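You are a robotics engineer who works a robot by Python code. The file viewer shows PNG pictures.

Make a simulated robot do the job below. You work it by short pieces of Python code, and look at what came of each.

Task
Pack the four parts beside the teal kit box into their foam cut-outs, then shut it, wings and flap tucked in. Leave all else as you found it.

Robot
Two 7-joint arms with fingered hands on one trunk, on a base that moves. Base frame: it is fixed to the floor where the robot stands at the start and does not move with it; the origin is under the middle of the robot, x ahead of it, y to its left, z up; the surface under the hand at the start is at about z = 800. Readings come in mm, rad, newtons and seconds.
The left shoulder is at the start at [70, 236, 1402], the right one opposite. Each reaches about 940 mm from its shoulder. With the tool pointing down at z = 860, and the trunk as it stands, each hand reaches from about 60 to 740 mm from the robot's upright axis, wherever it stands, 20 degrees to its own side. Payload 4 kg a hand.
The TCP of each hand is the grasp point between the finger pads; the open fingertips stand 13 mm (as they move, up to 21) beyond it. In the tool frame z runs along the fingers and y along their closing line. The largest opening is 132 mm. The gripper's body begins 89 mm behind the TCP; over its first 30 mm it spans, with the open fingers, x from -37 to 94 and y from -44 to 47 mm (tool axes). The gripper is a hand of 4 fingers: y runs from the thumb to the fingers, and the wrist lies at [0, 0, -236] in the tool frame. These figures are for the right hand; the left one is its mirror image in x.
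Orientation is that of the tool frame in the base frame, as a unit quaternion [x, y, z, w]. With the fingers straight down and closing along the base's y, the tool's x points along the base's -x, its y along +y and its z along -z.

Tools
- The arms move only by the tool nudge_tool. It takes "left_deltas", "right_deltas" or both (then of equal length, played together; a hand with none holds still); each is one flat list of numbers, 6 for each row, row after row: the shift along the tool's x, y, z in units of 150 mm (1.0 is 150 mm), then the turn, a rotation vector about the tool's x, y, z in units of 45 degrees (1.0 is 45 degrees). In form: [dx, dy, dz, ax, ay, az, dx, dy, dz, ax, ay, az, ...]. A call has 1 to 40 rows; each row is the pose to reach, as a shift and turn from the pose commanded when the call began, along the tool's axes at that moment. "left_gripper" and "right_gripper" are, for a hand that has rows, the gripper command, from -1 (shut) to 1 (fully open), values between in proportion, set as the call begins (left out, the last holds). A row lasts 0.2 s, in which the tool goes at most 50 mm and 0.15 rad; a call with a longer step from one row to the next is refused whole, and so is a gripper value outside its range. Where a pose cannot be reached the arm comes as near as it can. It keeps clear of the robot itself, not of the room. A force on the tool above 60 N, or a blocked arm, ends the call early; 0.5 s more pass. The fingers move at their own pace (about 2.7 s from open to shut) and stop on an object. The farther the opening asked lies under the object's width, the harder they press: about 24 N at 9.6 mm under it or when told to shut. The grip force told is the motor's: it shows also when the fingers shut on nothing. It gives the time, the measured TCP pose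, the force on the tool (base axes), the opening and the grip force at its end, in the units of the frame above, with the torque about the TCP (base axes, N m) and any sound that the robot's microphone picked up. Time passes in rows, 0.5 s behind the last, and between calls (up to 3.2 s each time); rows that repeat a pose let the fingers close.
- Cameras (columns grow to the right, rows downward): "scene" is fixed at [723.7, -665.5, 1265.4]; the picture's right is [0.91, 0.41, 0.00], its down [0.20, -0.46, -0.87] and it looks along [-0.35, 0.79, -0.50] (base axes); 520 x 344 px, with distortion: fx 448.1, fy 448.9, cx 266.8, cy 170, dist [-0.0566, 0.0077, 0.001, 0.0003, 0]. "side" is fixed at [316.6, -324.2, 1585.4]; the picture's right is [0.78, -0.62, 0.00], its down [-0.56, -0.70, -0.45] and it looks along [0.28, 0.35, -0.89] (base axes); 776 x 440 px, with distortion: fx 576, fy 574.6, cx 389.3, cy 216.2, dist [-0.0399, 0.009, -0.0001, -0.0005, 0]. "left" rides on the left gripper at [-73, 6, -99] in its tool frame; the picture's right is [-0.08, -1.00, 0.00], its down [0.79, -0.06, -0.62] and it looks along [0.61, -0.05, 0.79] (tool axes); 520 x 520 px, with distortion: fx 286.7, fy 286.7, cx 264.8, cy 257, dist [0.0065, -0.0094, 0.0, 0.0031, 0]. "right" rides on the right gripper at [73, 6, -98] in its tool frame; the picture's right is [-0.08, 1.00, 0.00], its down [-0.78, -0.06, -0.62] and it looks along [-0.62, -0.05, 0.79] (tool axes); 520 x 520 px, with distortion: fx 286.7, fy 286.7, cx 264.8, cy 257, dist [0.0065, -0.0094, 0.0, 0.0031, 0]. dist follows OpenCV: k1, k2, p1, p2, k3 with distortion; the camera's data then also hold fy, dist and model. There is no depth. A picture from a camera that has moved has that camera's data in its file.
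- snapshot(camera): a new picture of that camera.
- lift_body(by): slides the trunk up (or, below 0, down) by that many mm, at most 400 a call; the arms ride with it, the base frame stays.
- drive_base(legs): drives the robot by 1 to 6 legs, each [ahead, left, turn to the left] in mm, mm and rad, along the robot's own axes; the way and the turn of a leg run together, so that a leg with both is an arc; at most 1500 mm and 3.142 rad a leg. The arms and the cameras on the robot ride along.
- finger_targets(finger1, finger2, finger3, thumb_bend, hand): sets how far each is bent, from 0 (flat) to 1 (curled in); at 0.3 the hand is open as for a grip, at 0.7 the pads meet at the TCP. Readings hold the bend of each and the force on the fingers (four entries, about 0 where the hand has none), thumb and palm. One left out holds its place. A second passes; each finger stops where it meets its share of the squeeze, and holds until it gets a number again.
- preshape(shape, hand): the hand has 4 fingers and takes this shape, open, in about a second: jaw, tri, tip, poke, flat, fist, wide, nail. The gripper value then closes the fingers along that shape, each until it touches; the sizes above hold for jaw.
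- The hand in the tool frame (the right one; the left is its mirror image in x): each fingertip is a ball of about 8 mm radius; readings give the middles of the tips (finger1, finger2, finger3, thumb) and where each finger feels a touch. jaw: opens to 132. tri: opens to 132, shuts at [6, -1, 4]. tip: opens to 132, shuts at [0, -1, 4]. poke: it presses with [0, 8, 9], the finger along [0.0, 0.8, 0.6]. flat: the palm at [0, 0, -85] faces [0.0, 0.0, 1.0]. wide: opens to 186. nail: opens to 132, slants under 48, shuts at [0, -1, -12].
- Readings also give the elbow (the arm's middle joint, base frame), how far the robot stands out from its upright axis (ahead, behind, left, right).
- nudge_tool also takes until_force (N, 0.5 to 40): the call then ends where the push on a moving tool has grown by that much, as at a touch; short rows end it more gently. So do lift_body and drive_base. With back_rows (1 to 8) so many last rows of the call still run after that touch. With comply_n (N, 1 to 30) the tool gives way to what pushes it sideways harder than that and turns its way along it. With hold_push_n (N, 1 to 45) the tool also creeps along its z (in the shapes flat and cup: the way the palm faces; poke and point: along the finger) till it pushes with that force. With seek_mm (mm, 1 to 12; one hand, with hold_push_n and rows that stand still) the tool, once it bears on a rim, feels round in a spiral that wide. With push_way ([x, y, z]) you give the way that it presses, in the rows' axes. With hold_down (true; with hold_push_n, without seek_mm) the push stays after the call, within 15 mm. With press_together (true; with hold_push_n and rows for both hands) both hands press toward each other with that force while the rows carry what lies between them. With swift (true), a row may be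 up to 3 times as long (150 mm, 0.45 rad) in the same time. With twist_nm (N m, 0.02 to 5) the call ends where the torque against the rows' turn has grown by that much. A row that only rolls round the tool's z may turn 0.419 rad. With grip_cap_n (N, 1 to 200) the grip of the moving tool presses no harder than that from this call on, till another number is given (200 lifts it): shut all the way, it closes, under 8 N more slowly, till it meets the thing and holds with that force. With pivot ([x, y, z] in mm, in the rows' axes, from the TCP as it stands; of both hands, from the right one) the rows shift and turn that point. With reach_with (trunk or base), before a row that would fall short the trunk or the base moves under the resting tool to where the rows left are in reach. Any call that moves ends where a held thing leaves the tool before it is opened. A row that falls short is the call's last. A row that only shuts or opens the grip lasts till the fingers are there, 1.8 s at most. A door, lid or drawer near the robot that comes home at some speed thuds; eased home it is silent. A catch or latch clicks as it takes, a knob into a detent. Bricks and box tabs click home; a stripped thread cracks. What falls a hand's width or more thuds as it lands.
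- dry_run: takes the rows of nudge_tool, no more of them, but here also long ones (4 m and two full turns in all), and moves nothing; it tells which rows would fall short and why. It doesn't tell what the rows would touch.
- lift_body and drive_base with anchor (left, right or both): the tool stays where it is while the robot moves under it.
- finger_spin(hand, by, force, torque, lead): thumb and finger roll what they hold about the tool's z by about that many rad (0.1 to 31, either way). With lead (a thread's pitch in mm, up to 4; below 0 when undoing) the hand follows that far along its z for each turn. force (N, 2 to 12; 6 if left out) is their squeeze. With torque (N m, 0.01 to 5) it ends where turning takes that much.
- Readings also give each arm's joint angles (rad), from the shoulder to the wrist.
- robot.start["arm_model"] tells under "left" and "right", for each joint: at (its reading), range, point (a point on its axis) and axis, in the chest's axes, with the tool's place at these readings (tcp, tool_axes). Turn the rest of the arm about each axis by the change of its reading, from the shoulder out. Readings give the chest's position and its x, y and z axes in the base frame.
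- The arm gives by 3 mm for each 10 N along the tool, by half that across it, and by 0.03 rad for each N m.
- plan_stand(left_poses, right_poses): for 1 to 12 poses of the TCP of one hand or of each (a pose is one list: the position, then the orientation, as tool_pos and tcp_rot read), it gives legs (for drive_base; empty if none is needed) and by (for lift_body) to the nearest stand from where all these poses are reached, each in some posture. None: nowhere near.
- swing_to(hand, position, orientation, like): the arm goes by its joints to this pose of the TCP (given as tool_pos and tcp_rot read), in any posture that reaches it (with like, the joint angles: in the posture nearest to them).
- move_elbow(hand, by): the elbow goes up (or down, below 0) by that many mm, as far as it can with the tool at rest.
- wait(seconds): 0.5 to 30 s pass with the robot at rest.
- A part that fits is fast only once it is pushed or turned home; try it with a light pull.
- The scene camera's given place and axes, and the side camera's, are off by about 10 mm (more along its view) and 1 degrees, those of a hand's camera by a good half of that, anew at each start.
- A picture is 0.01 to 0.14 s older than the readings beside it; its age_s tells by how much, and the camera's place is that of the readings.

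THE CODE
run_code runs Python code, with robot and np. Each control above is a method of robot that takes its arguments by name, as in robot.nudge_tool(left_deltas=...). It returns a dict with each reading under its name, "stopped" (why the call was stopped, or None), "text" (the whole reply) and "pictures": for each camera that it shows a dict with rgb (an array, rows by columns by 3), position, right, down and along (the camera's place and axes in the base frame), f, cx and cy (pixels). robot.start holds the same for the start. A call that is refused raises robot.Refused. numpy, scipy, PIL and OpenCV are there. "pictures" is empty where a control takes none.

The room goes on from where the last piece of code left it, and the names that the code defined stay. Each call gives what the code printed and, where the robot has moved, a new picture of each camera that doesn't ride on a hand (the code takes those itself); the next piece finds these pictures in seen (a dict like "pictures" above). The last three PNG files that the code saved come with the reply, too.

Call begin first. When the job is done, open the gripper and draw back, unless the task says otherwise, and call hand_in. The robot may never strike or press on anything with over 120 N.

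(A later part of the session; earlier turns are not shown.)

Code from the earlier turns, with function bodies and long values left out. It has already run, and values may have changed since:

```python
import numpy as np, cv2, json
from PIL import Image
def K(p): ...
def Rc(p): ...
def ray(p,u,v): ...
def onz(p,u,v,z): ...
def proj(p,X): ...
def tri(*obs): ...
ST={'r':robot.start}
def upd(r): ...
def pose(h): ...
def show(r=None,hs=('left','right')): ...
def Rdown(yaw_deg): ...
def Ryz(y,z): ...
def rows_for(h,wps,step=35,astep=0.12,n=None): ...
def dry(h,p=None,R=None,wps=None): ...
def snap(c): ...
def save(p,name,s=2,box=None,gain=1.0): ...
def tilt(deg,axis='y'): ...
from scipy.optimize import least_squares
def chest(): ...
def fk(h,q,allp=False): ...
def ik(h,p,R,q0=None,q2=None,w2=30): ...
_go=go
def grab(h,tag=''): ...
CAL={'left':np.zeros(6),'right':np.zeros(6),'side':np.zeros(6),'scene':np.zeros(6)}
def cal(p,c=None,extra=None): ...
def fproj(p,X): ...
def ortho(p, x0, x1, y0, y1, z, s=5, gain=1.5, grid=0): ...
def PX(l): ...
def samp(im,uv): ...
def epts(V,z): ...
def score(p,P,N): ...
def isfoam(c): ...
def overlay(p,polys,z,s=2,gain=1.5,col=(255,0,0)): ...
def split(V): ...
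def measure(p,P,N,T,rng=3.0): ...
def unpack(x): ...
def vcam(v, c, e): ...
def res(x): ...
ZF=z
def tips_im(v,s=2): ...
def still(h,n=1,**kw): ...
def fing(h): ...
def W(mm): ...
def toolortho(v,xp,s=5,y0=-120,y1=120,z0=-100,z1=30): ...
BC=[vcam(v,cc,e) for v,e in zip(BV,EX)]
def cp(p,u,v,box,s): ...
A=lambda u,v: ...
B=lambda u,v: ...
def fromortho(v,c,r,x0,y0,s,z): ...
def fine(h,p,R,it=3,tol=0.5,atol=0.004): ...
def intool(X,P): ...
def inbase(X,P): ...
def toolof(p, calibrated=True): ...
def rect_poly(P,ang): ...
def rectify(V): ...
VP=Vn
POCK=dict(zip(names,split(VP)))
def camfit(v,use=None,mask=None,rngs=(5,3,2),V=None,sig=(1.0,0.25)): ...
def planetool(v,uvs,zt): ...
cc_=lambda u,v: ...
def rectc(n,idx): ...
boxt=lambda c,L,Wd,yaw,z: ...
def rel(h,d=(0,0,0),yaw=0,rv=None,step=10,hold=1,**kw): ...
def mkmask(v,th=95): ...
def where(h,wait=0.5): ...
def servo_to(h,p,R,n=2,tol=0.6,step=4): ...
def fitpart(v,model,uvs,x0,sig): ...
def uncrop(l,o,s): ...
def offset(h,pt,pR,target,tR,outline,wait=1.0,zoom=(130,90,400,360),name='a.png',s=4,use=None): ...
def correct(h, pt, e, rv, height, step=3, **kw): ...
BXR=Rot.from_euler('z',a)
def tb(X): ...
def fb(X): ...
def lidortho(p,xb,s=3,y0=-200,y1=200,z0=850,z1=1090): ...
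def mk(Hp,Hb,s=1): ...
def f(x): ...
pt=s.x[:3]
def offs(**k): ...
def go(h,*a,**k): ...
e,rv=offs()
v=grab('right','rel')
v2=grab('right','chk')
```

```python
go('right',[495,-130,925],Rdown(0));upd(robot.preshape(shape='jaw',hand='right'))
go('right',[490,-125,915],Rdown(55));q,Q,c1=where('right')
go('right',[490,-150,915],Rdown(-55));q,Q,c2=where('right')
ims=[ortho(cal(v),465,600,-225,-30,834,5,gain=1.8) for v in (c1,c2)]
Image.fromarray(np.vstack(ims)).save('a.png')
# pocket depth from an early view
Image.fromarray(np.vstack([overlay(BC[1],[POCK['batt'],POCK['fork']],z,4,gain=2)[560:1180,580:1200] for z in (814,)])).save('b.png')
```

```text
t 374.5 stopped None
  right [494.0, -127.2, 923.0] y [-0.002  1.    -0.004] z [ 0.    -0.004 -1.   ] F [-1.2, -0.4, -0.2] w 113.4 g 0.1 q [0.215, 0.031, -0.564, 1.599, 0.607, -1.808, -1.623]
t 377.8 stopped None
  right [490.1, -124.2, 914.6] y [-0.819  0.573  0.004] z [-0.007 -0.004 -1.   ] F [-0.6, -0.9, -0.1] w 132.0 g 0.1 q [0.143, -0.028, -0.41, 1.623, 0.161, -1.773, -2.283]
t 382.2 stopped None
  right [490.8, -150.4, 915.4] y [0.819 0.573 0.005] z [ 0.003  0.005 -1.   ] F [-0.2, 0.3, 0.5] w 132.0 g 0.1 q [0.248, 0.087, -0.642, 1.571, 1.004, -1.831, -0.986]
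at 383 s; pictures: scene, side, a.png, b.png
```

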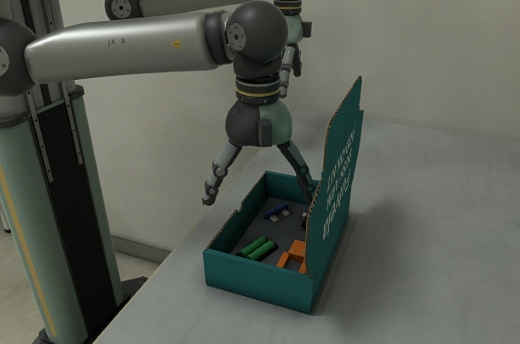

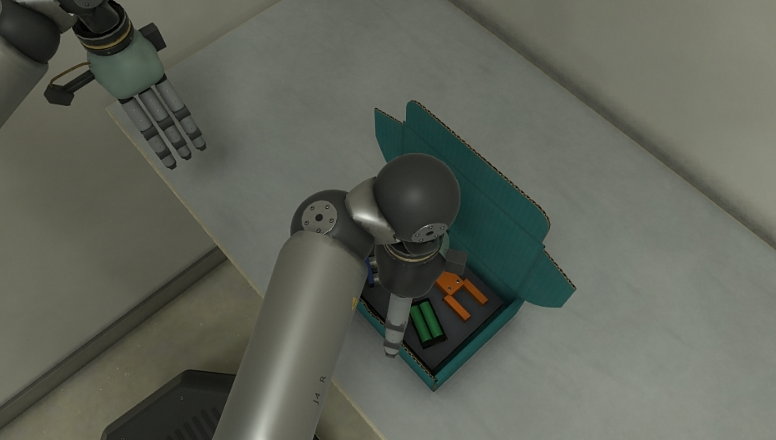

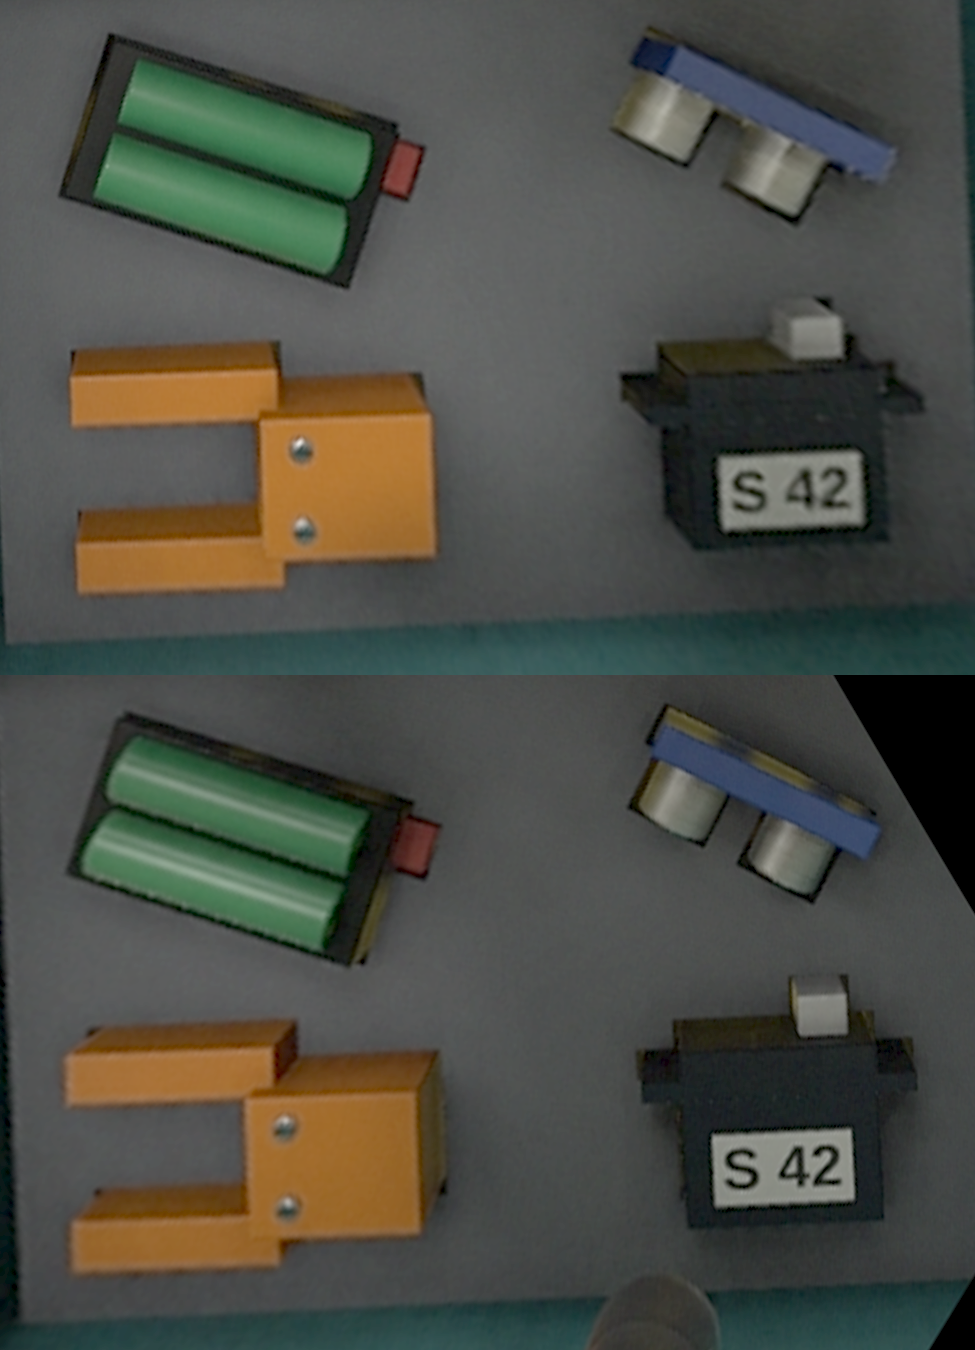

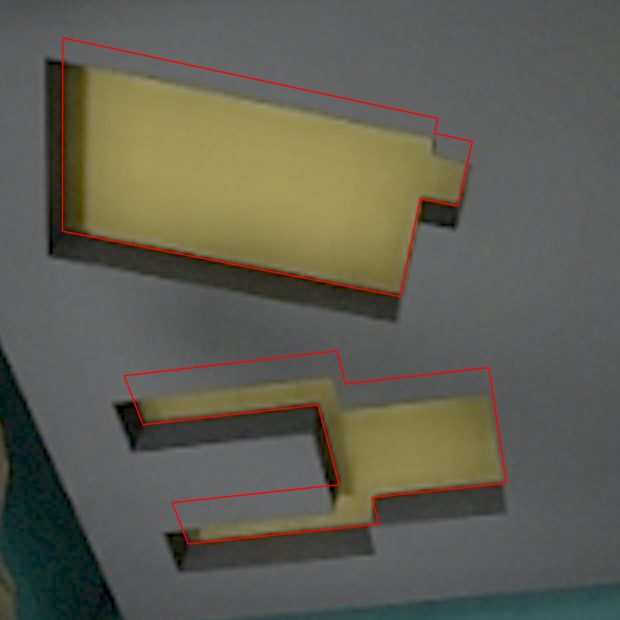

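```python
pr={'fork b1':((433,412),(417,1094)),'fork b2':((436,555),(420,1234)),'prong1':((71,374),(66,1055)),'prong2':((78,594),(73,1273)),'label1':((718,456),(713,1133)),'label2':((866,527),(857,1203)),'sens2':((897,152),(881,826)),'sens1':((664,78),(648,754)),'batt1':((349,289),(350,966)),'batt2':((59,195),(66,872)),'foam':((71,352),(90,1029)),'foam2':((659,342),(674,1021))}
for k,(a_,b_) in pr.items(): print(k,tri(fromortho(c1,*a_,465,-225,5,834),fromortho(c2,b_[0],b_[1]-675,465,-225,5,834)))
go('right',wps=[([470,-150,950],Rdown(0)),([400,-420,950],Rdown(0))])
D3=snap('side');S3=snap('scene')
save(D3,'a.png',4,(290,70,600,410),gain=1.5);save(S3,'b.png',4,(180,60,460,330),gain=1.5)
```

```text
fork b1 (array([ 545. , -139.9,  839.7]), [0.6, 0.6])
fork b2 (array([ 572.4, -139.3,  839.7]), [0.3, 0.3])
prong1 (array([ 539.6, -210.7,  835.5]), [0.5, 0.5])
prong2 (array([ 583. , -209.3,  835.6]), [0.3, 0.3])
label1 (array([555.3, -82.4, 835.9]), [0.2, 0.2])
label2 (array([568.3, -54.2, 837.3]), [0.1, 0.1])
sens2 (array([493.8, -49.9, 839.7]), [0.1, 0.1])
sens1 (array([479.6, -95.1, 839.7]), [0.1, 0.1])
batt1 (array([ 523.2, -155.1,  833.6]), [0.2, 0.2])
batt2 (array([ 505. , -213.5,  831.3]), [0.2, 0.2])
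foam (array([ 539.1, -211.6,  826.6]), [0.2, 0.2])
foam2 (array([536.4, -90.3, 828.4]), [0.4, 0.4])
t 386.3 stopped None
  right [398.1, -420.9, 949.3] y [0.002 1.    0.004] z [ 0.004  0.004 -1.   ] F [0.1, -0.5, -0.1] w 132.0 g 0.0 q [-0.127, 0.208, 0.126, 1.96, 0.686, -1.929, -2.325]
at 386 s; pictures: scene, side, a.png, b.png
```

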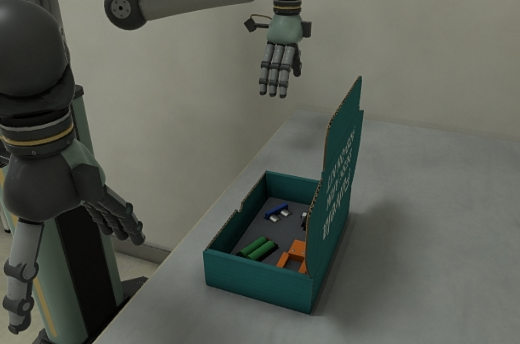

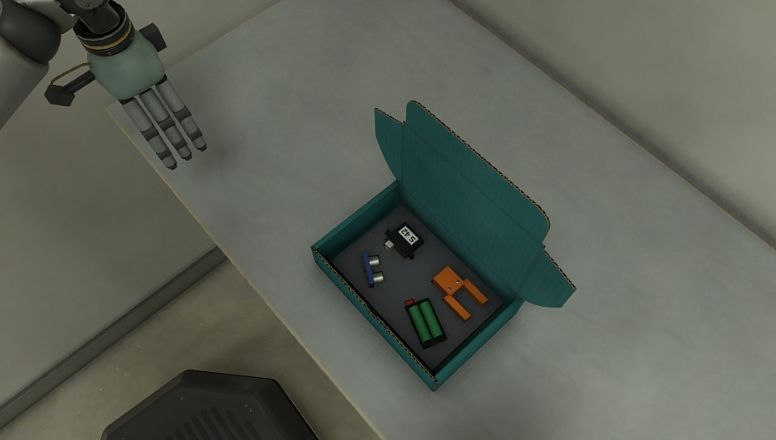

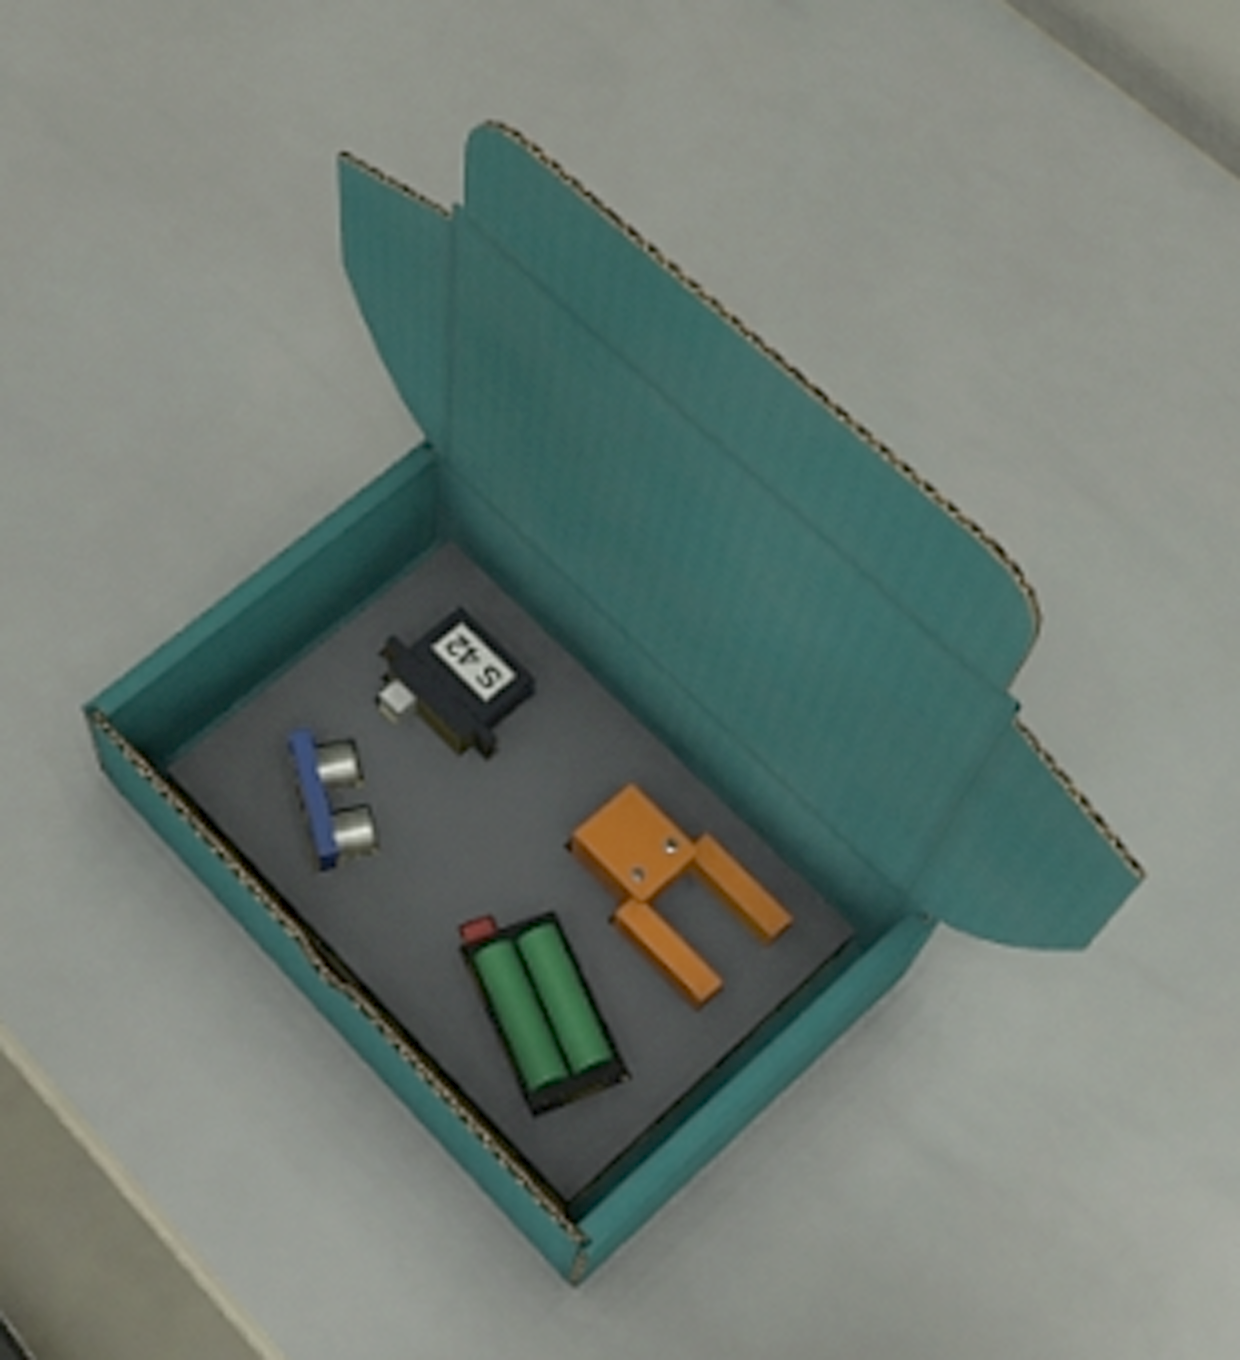

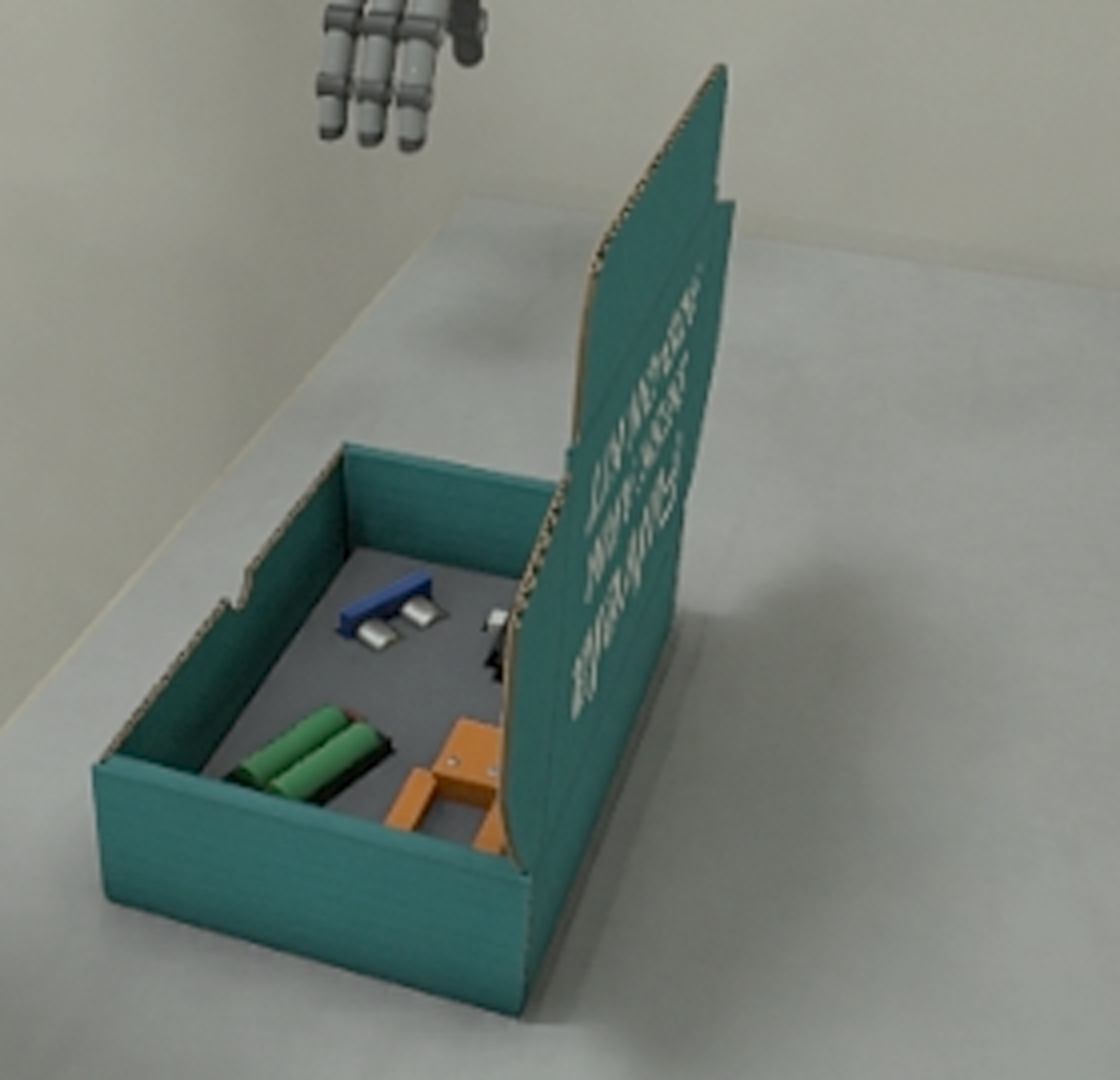

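```python
P3=lambda n,i:np.r_[POCK[n][i],824]
sidep=[((84,709),fb([-161.2,124.7,864])),((590,1242),fb([-161.2,-124.7,864])),((575,1287),fb([-161.2,-124.7,800.5])),((103,772),fb([-161.2,124.7,800.5])),((937,917),fb([0,-124.7,864])),((340,154),fb([-2.5,165.8,993.5])),((1141,879),fb([-2.5,-165.8,993.5])),((343,265),fb([-2.5,166,932.7])),((1085,948),fb([-2.5,-166,932.7])),((454,206),fb([-2.5,112.8,1019.5])),((1015,708),fb([-2.5,-112.8,1019.5])),((535,1117),P3('batt',0)),((629,1079),P3('batt',7)),((457,617),P3('servo',10)),((788,927),P3('fork',7))]
scenep=[((344,443),fb([-161.2,124.7,864])),((93,766),fb([-161.2,-124.7,864])),((105,898),fb([-161.2,-124.7,800.5])),((522,1017),fb([0,-124.7,800.5])),((532,876),fb([0,-124.7,864])),((735,201),fb([0.5,165.8,993.5])),((514,625),fb([-1,-165.8,993.5])),((571,449),fb([-1,-112.8,1019.5])),((399,751),P3('batt',6)),((457,741),P3('fork',3)),((336,631),P3('sens',0)),((424,590),P3('sens',1))]
for nm,p,pts,o in(('side',D3,sidep,(290,70)),('scene',S3,scenep,(180,60))):
    uv=uncrop([a for a,b in pts],o,4);X=np.array([b for a,b in pts])
    s=least_squares(lambda c:np.r_[((fproj(cal(p,c*np.r_[1,1,1,.01,.01,.01]),X)-uv)/0.5).ravel(),c/np.r_[10,10,20,2,2,2]],np.zeros(6),loss='soft_l1')
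    CAL[nm]=s.x*np.r_[1,1,1,.01,.01,.01];print(nm,s.x,(s.fun[:-6]*.5).round(1))
def fx(nm):
    p=dict(snap(nm));p['hand']=nm;return cal(p)
HZ=864.;HX=-1.0;LW=112.8;LL=155.5
WING=np.array([[3,0],[5,10],[10,17],[22,29],[40,40],[68.7,53],[129.5,53],[148,0]]) # (along the lid, out)
FLAP=np.array([[-107.5,0],[-107.5,36],[-102,50],[-88,56],[88,56],[102,50],[107.5,36],[107.5,0]])
def lidax(th):
    t=np.radians(th);return np.array([-np.cos(t),0,np.sin(t)]),np.array([-np.sin(t),0,-np.cos(t)]) # along the lid, inward normal (th: 0 shut, 90 upright)
def lidpt(th,s,y,n=0):
    a,m=lidax(th);return np.array([HX,y,HZ])+a*s+m*n
def wingpt(th,w,side,s,d,off=0):
    w=np.radians(w);return lidpt(th,s,side*(LW+d*np.cos(w)+off*np.sin(w)),d*np.sin(w)-off*np.cos(w))
def flappt(th,f,y,d,off=0):
    f=np.radians(f);return lidpt(th,LL+d*np.cos(f)+off*np.sin(f),y,d*np.sin(f)-off*np.cos(f))
def wire(th,wl,wr,f):
    L=[np.array([lidpt(th,0,-LW),lidpt(th,LL,-LW),lidpt(th,LL,LW),lidpt(th,0,LW)])]
    L+=[np.array([wingpt(th,w,sd,s,d) for s,d in WING]) for w,sd in((wl,1),(wr,-1))]
    L+=[np.array([flappt(th,f,y,d) for y,d in FLAP])]
    L+=[np.array([[-161.2,-124.7,864],[-161.2,124.7,864],[0,124.7,864],[0,-124.7,864]])]
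    return [fb(x) for x in L]
def look(w=None,name='a.png',gain=1.5):
    d=fx('side');s=fx('scene');W_=wire(*w) if w is not None else []
    a=overlay(d,W_,0,2.5,gain)[50:1075,600:1600];b=overlay(s,W_,0,3,gain)[:1025,480:1260]
    Image.fromarray(np.hstack([a,b])).save(name);return d,s
_=look((90,0,0,0))
```

```text
side [ 2.779 -4.054 -3.63  -0.088  0.387  1.35 ] [-0.1 -0.3 -0.4  2.7  0.   0.6  0.6  1.4  0.3  0.5  0.   0.5  0.1 -0.4  0.3 -0.2 -0.3 -0.2 -0.1  0.2  0.7  0.1 -1.1 -0.3  0.  -0.8 -0.1 -0.4 -0.1 -0.8]
scene [  4.085  -1.934 -14.867   1.293   0.916   0.168] [ 0.5  0.5  0.3  0.1  0.3  0.5  0.2  0.5  0.2  1.3  0.4  0.3  0.  -0.8 -0.3  0.1 -0.3 -1.2 -0.7 -1.6 -0.3 -0.6 -0.5 -0.5]
at 386 s; pictures: a.png
```

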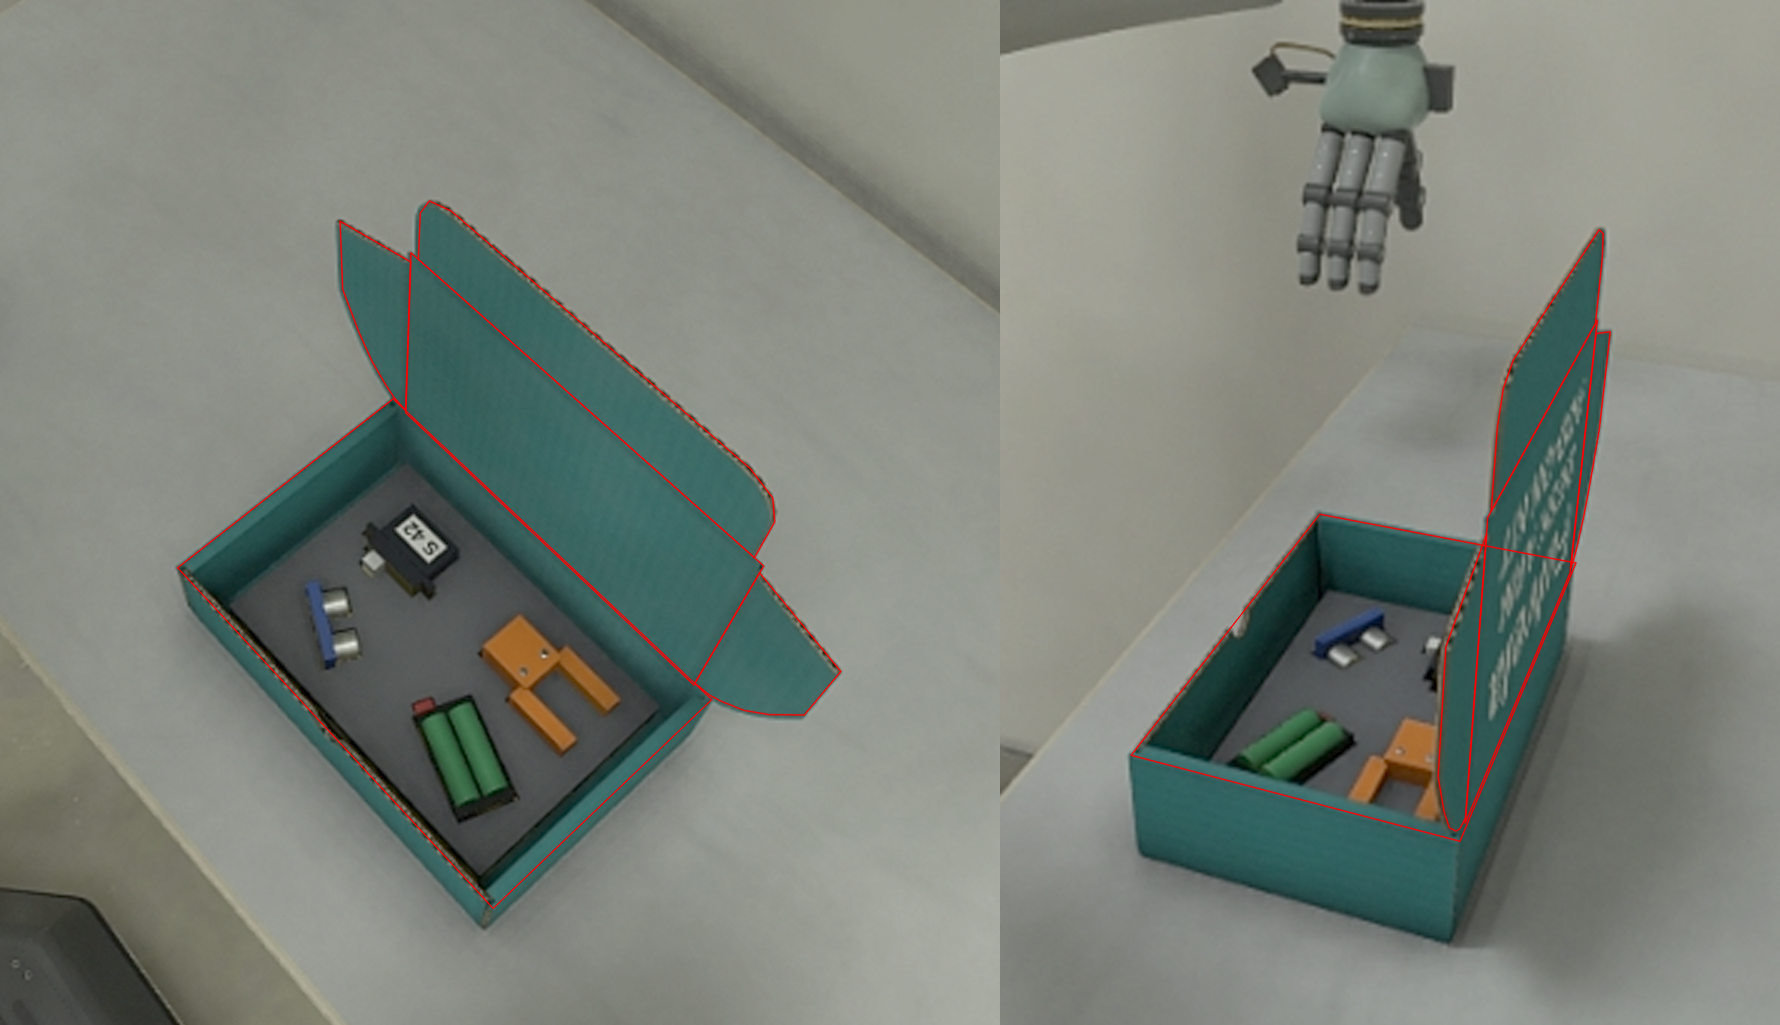

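```python
r=upd(robot.drive_base(legs=[[10,-90,0.05]]));print(r['robot x, y, heading'],r['stopped'])
for h in('left','right'):
    still(h,1,grip=W(20),grip_cap_n=200)
    upd(robot.finger_targets(hand=h,finger1=0.66,finger2=0.0,finger3=0.66,thumb_bend=0.6))
upd(robot.wait(seconds=3));fing('left');fing('right');show()
def Rb(psi): return BXR*Rdown(psi)
def tipT(h,i=1): return np.array(ST['r'][h+'_fingertips'][i],float)
def bytip(h,Xb,R,i=1): return (fb(Xb)-R.apply(tipT(h,i)),R)
def tipb(h,i=1): p,R=pose(h);return tb(p+R.apply(tipT(h,i)))
dry('left',wps=[([420,100,960],Rb(225)),bytip('left',[-40,30,975],Rb(270)),bytip('left',[-11,30,975],Rb(270))])
dry('right',wps=[bytip('right',[-40,-200,960],Rb(0)),bytip('right',[15,-200,960],Rb(0)),bytip('right',[15,-155,960],Rb(0)),bytip('right',[-45,-99,960],Rb(0))])
```

```text
[18.1, -130.4, 0.043] None
left fingers w 32.0 bend [0.66, 0.0, 0.66, 0.6] tips [[-22.9, 15.2, 4.8], [0.1, 104.2, -13.0], [22.8, 15.0, 5.1], [-0.2, -26.5, 4.0]] ff [0.0, 0.0, 0.0, 0.0, 0.1, 0.0] g 0.1
right fingers w 32.2 bend [0.66, 0.0, 0.66, 0.59] tips [[23.2, 14.3, 4.7], [0.4, 102.6, -12.6], [-23.0, 14.4, 4.8], [0.3, -25.9, 3.4]] ff [0.1, 0.0, 0.0, 0.0, 0.0, 0.0] g 0.1
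t 399.4 stopped None
  left [372.0, 176.7, 951.8] y [ 0.05  -0.999 -0.002] z [ 0.004  0.002 -1.   ] F [-0.7, -0.8, 0.5] w 32.0 g 0.1 q [-0.194, -0.185, 0.342, 2.126, -0.333, -1.89, -1.625]
  right [429.2, -490.5, 949.5] y [-0.046  0.999 -0.   ] z [ 0.004  0.    -1.   ] F [-0.2, 0.7, -0.1] w 32.2 g 0.1 q [-0.127, 0.211, 0.12, 1.96, 0.684, -1.929, -2.318]
every row is in reach
left fingertips at the last pose, as now bent (base frame): [[506.0, -119.0, 959.0], [594.0, -92.0, 977.0], [504.0, -73.0, 958.0], [464.0, -98.0, 959.0]]
every row is in reach
right fingertips at the last pose, as now bent (base frame): [[548.0, -312.0, 942.0], [567.0, -223.0, 960.0], [594.0, -311.0, 942.0], [572.0, -352.0, 944.0]]
at 399 s; pictures: scene, side
```

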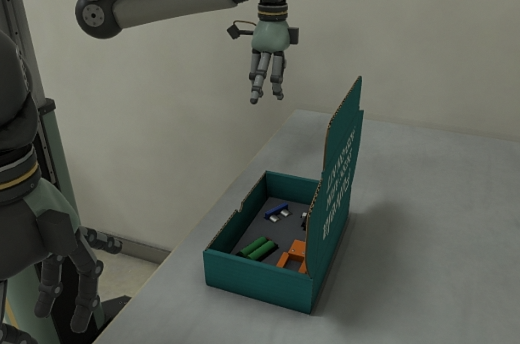

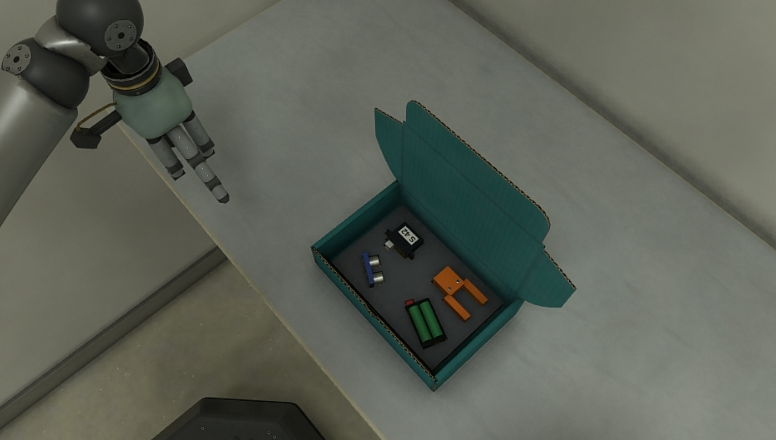

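```python
go('left',wps=[([420,100,960],Rb(225)),bytip('left',[-40,40,975],Rb(270))])
go('left',*bytip('left',[-13,40,975],Rb(270)),step=6)
go('right',wps=[bytip('right',[-60,-205,960],Rb(0)),bytip('right',[16,-205,960],Rb(0))])
go('right',*bytip('right',[16,-154,960],Rb(0)),step=12)
print(tipb('left'),tipb('right'))
_=look((90,0,0,0))
save(np.hstack([snap('left')['rgb'],snap('right')['rgb']]),'b.png',1.4,gain=1.4)
```

```text
t 403.3 stopped None
  left [459.2, -90.2, 962.1] y [ 0.999  0.045 -0.002] z [-0.001 -0.004 -1.   ] F [-0.6, 0.1, 0.4] w 32.0 g 0.0 q [0.129, -0.033, -0.574, 1.778, 0.131, -1.904, 0.447]
t 404.8 stopped None
  left [489.3, -86.2, 962.7] y [ 0.999  0.042 -0.002] z [-0.001 -0.004 -1.   ] F [-0.2, 0.2, 0.0] w 32.0 g 0.1 q [0.188, -0.068, -0.527, 1.689, 0.124, -1.887, 0.408]
t 407.0 stopped None
  right [634.5, -428.1, 948.4] y [-0.046  0.999 -0.   ] z [ 0.002  0.    -1.   ] F [-0.6, 0.5, 0.2] w 32.2 g 0.0 q [0.457, 0.105, -0.002, 1.281, 0.524, -1.761, -2.131]
t 408.4 stopped None
  right [637.8, -376.5, 945.8] y [-0.046  0.999  0.   ] z [-0.002 -0.    -1.   ] F [0.9, 0.0, 0.9] w 32.2 g 0.0 q [0.461, 0.063, -0.089, 1.278, 0.536, -1.758, -2.046]
[-12.916  41.989 973.844] [  19.018 -153.092  958.405]
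at 408 s; pictures: scene, side, a.png, b.png
```

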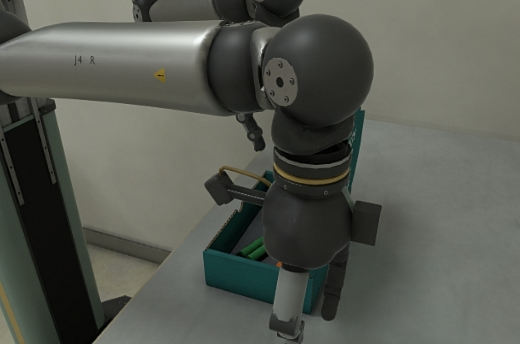

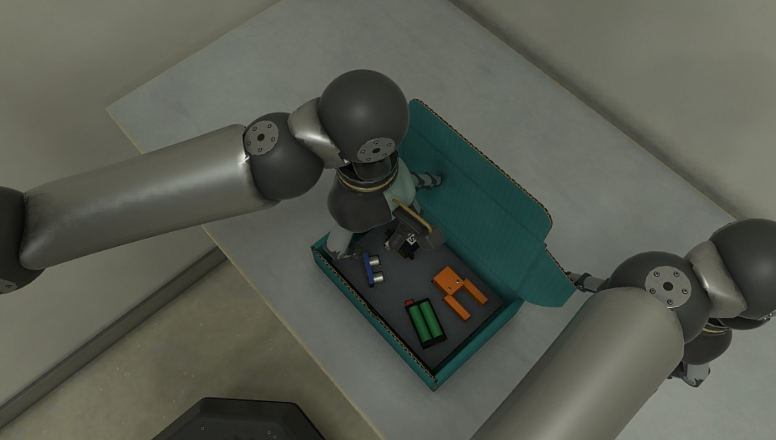

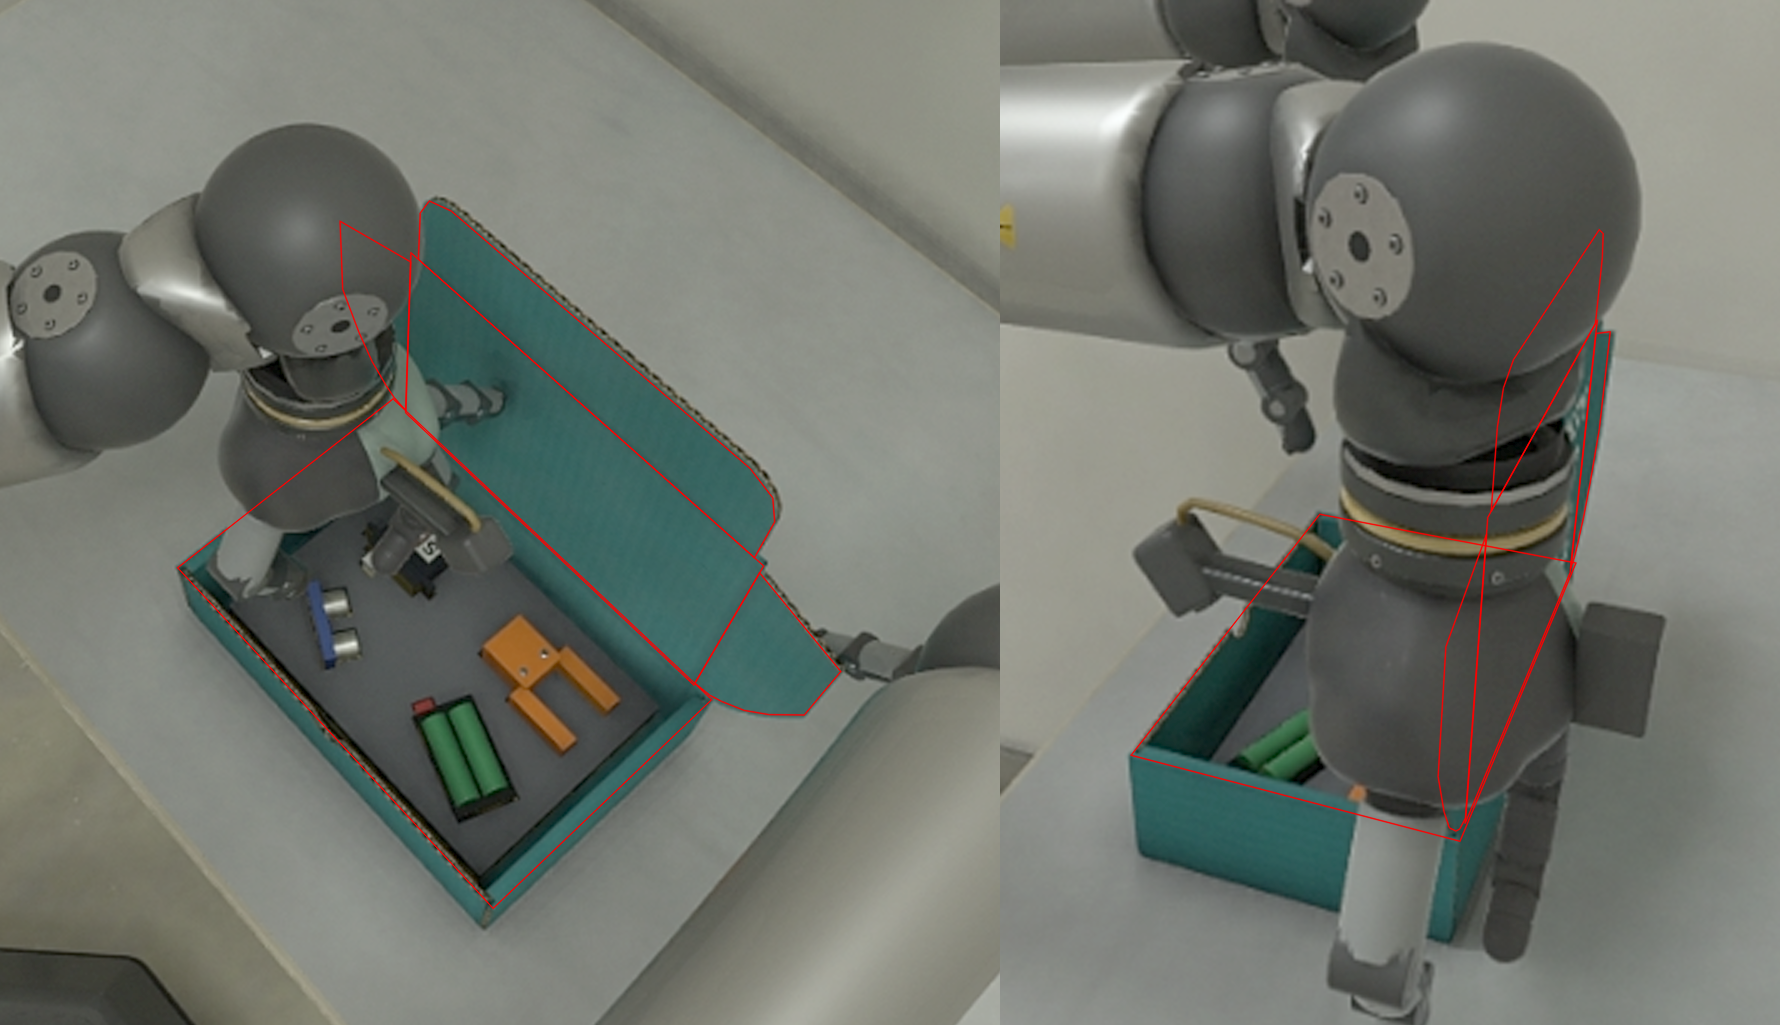

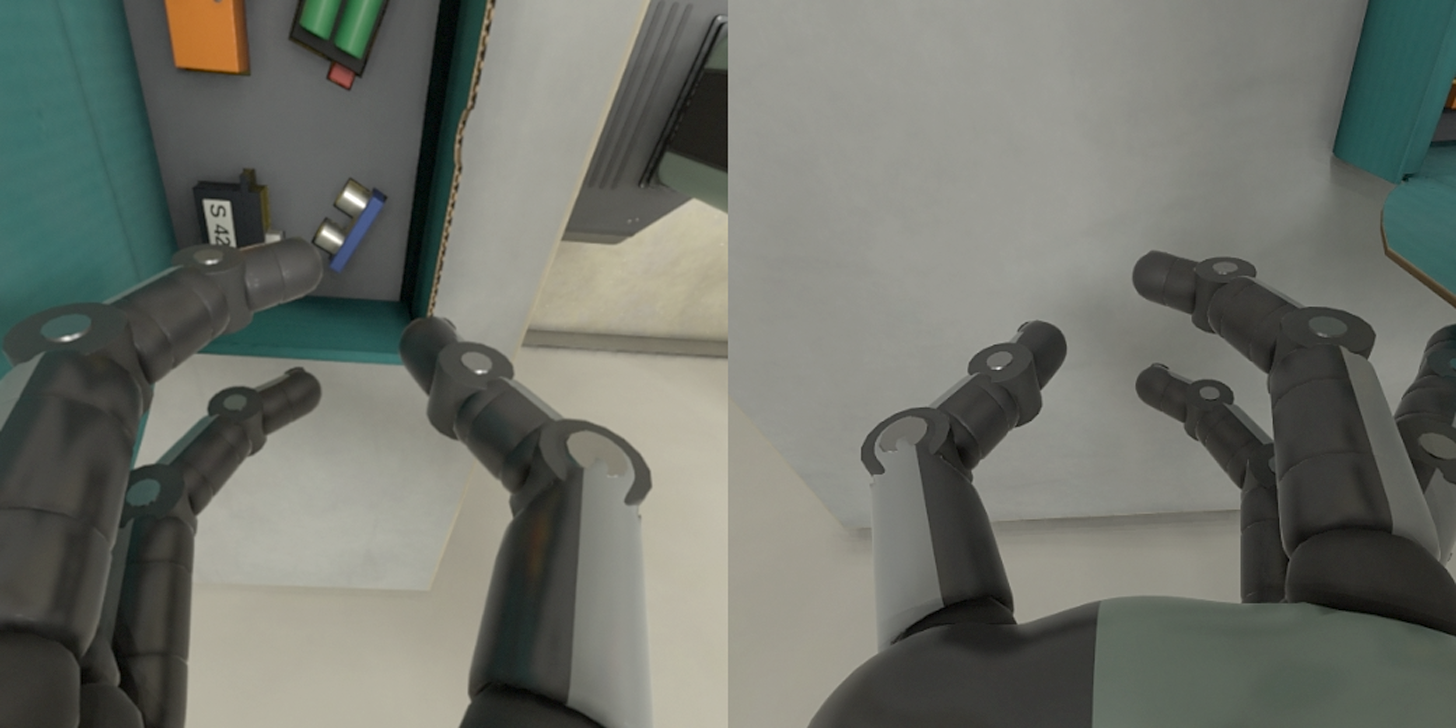

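```python
def wtip(th,w,side,s=95,d=41,off=11): return wingpt(th,w,side,s,d,off)
def ffs(): 
    r=ST['r'];print('F',r['left_force'],r['right_force'],'ff',r['left_finger forces'],r['right_finger forces'])
go('right',wps=[bytip('right',wtip(90,w,-1),Rb(0)) for w in range(0,61,6)],hold=3);ffs()
_=look((90,0,60,0))
```

```text
t 411.7 stopped None
  right [587.4, -370.1, 946.1] y [-0.04   0.999  0.002] z [-0.002  0.002 -1.   ] F [0.4, -0.2, -0.4] w 32.2 g 0.5 q [0.323, 0.115, -0.175, 1.487, 0.656, -1.845, -2.077]
F [-0.4, 0.7, -0.3] [0.4, -0.2, -0.4] ff [0.1, 1.0, 0.0, 0.0, 0.1, 0.0] [0.0, 0.8, 0.0, 0.0, 0.1, 0.1]
at 412 s; pictures: scene, side, a.png
```

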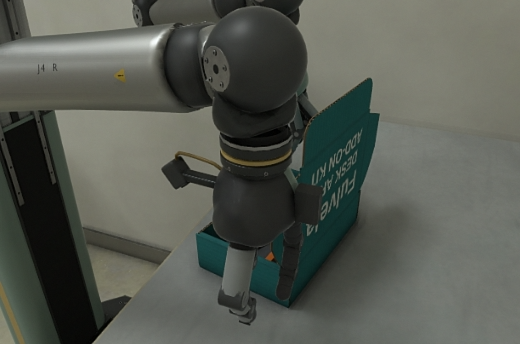

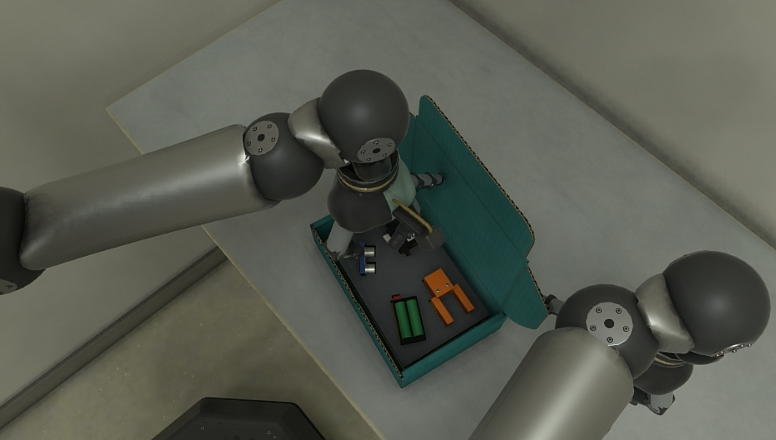

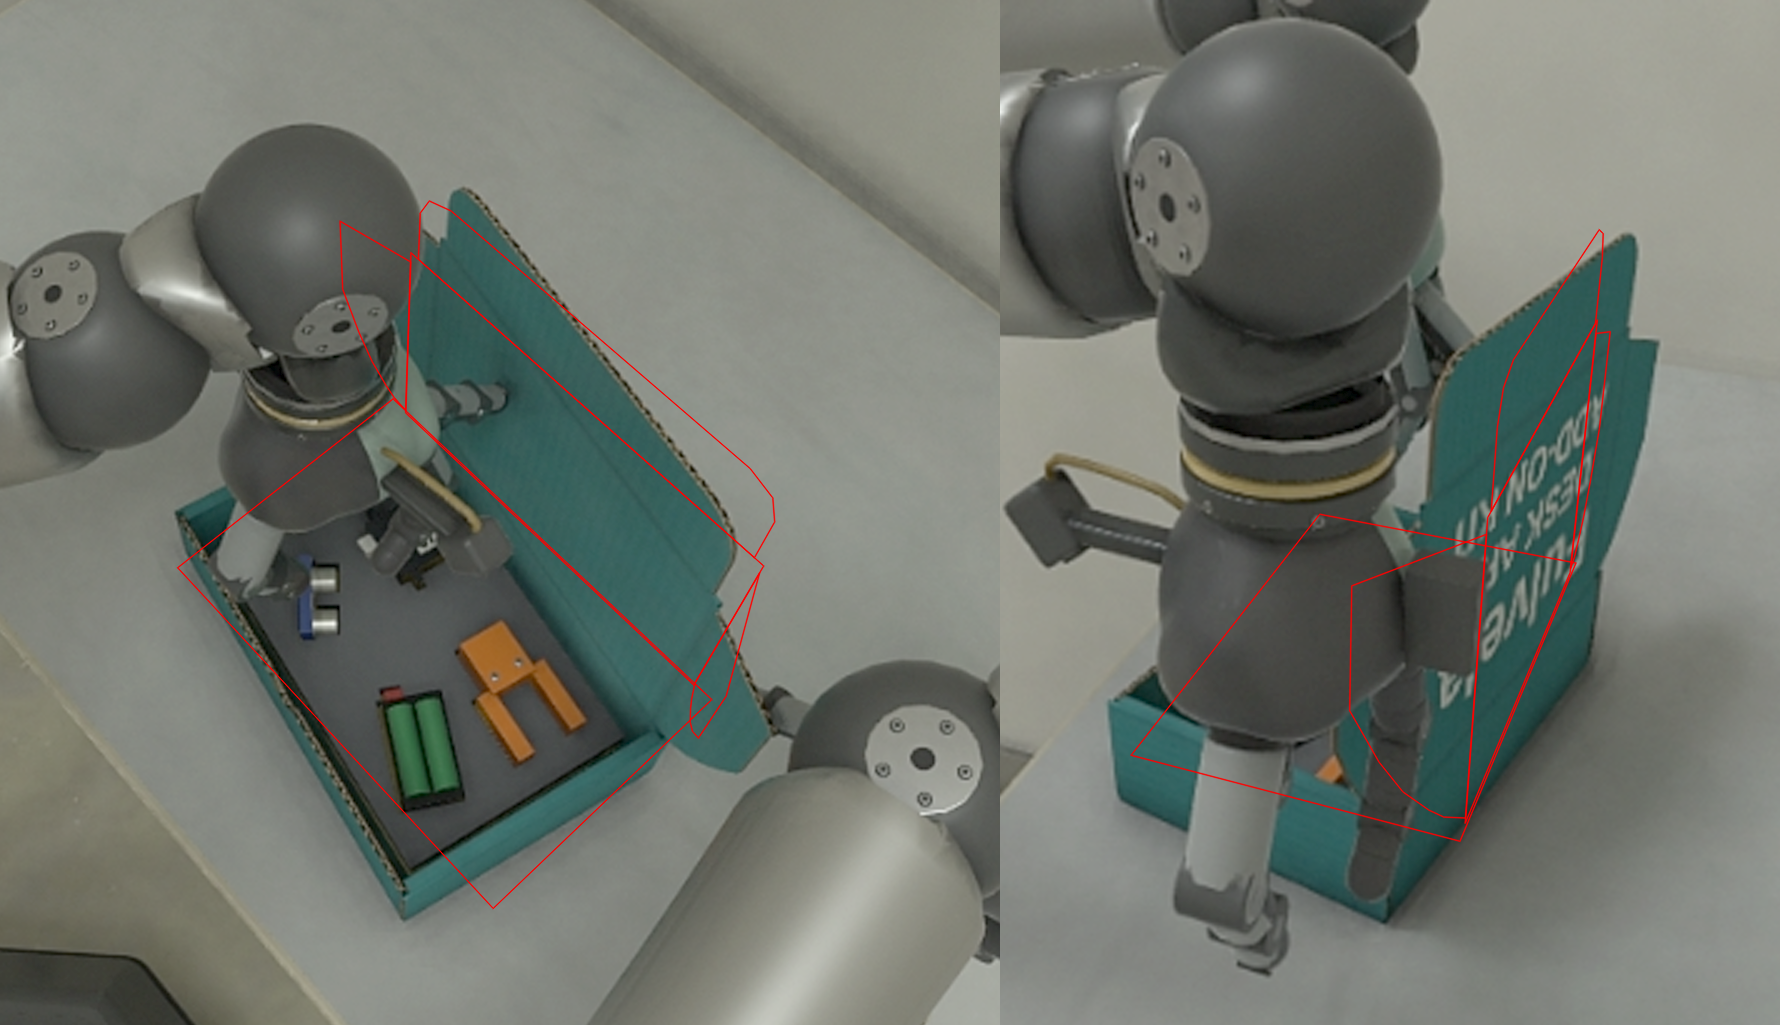

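```python
rel('right',[25,-60,0],step=15);rel('right',[-150,-60,0])
rel('left',[-30,0,0],step=10);go('left',[400,130,960],Rb(225))
d,s=look(None)
```

```text
t 420.4 stopped None
  left [399.4, 131.4, 959.3] y [ 0.739 -0.674  0.001] z [ 0.007  0.005 -1.   ] F [0.0, 0.2, 0.6] w 32.0 g 0.1 q [-0.175, -0.045, 0.072, 2.098, -0.108, -1.913, -0.759]
at 420 s; pictures: scene, side, a.png
```

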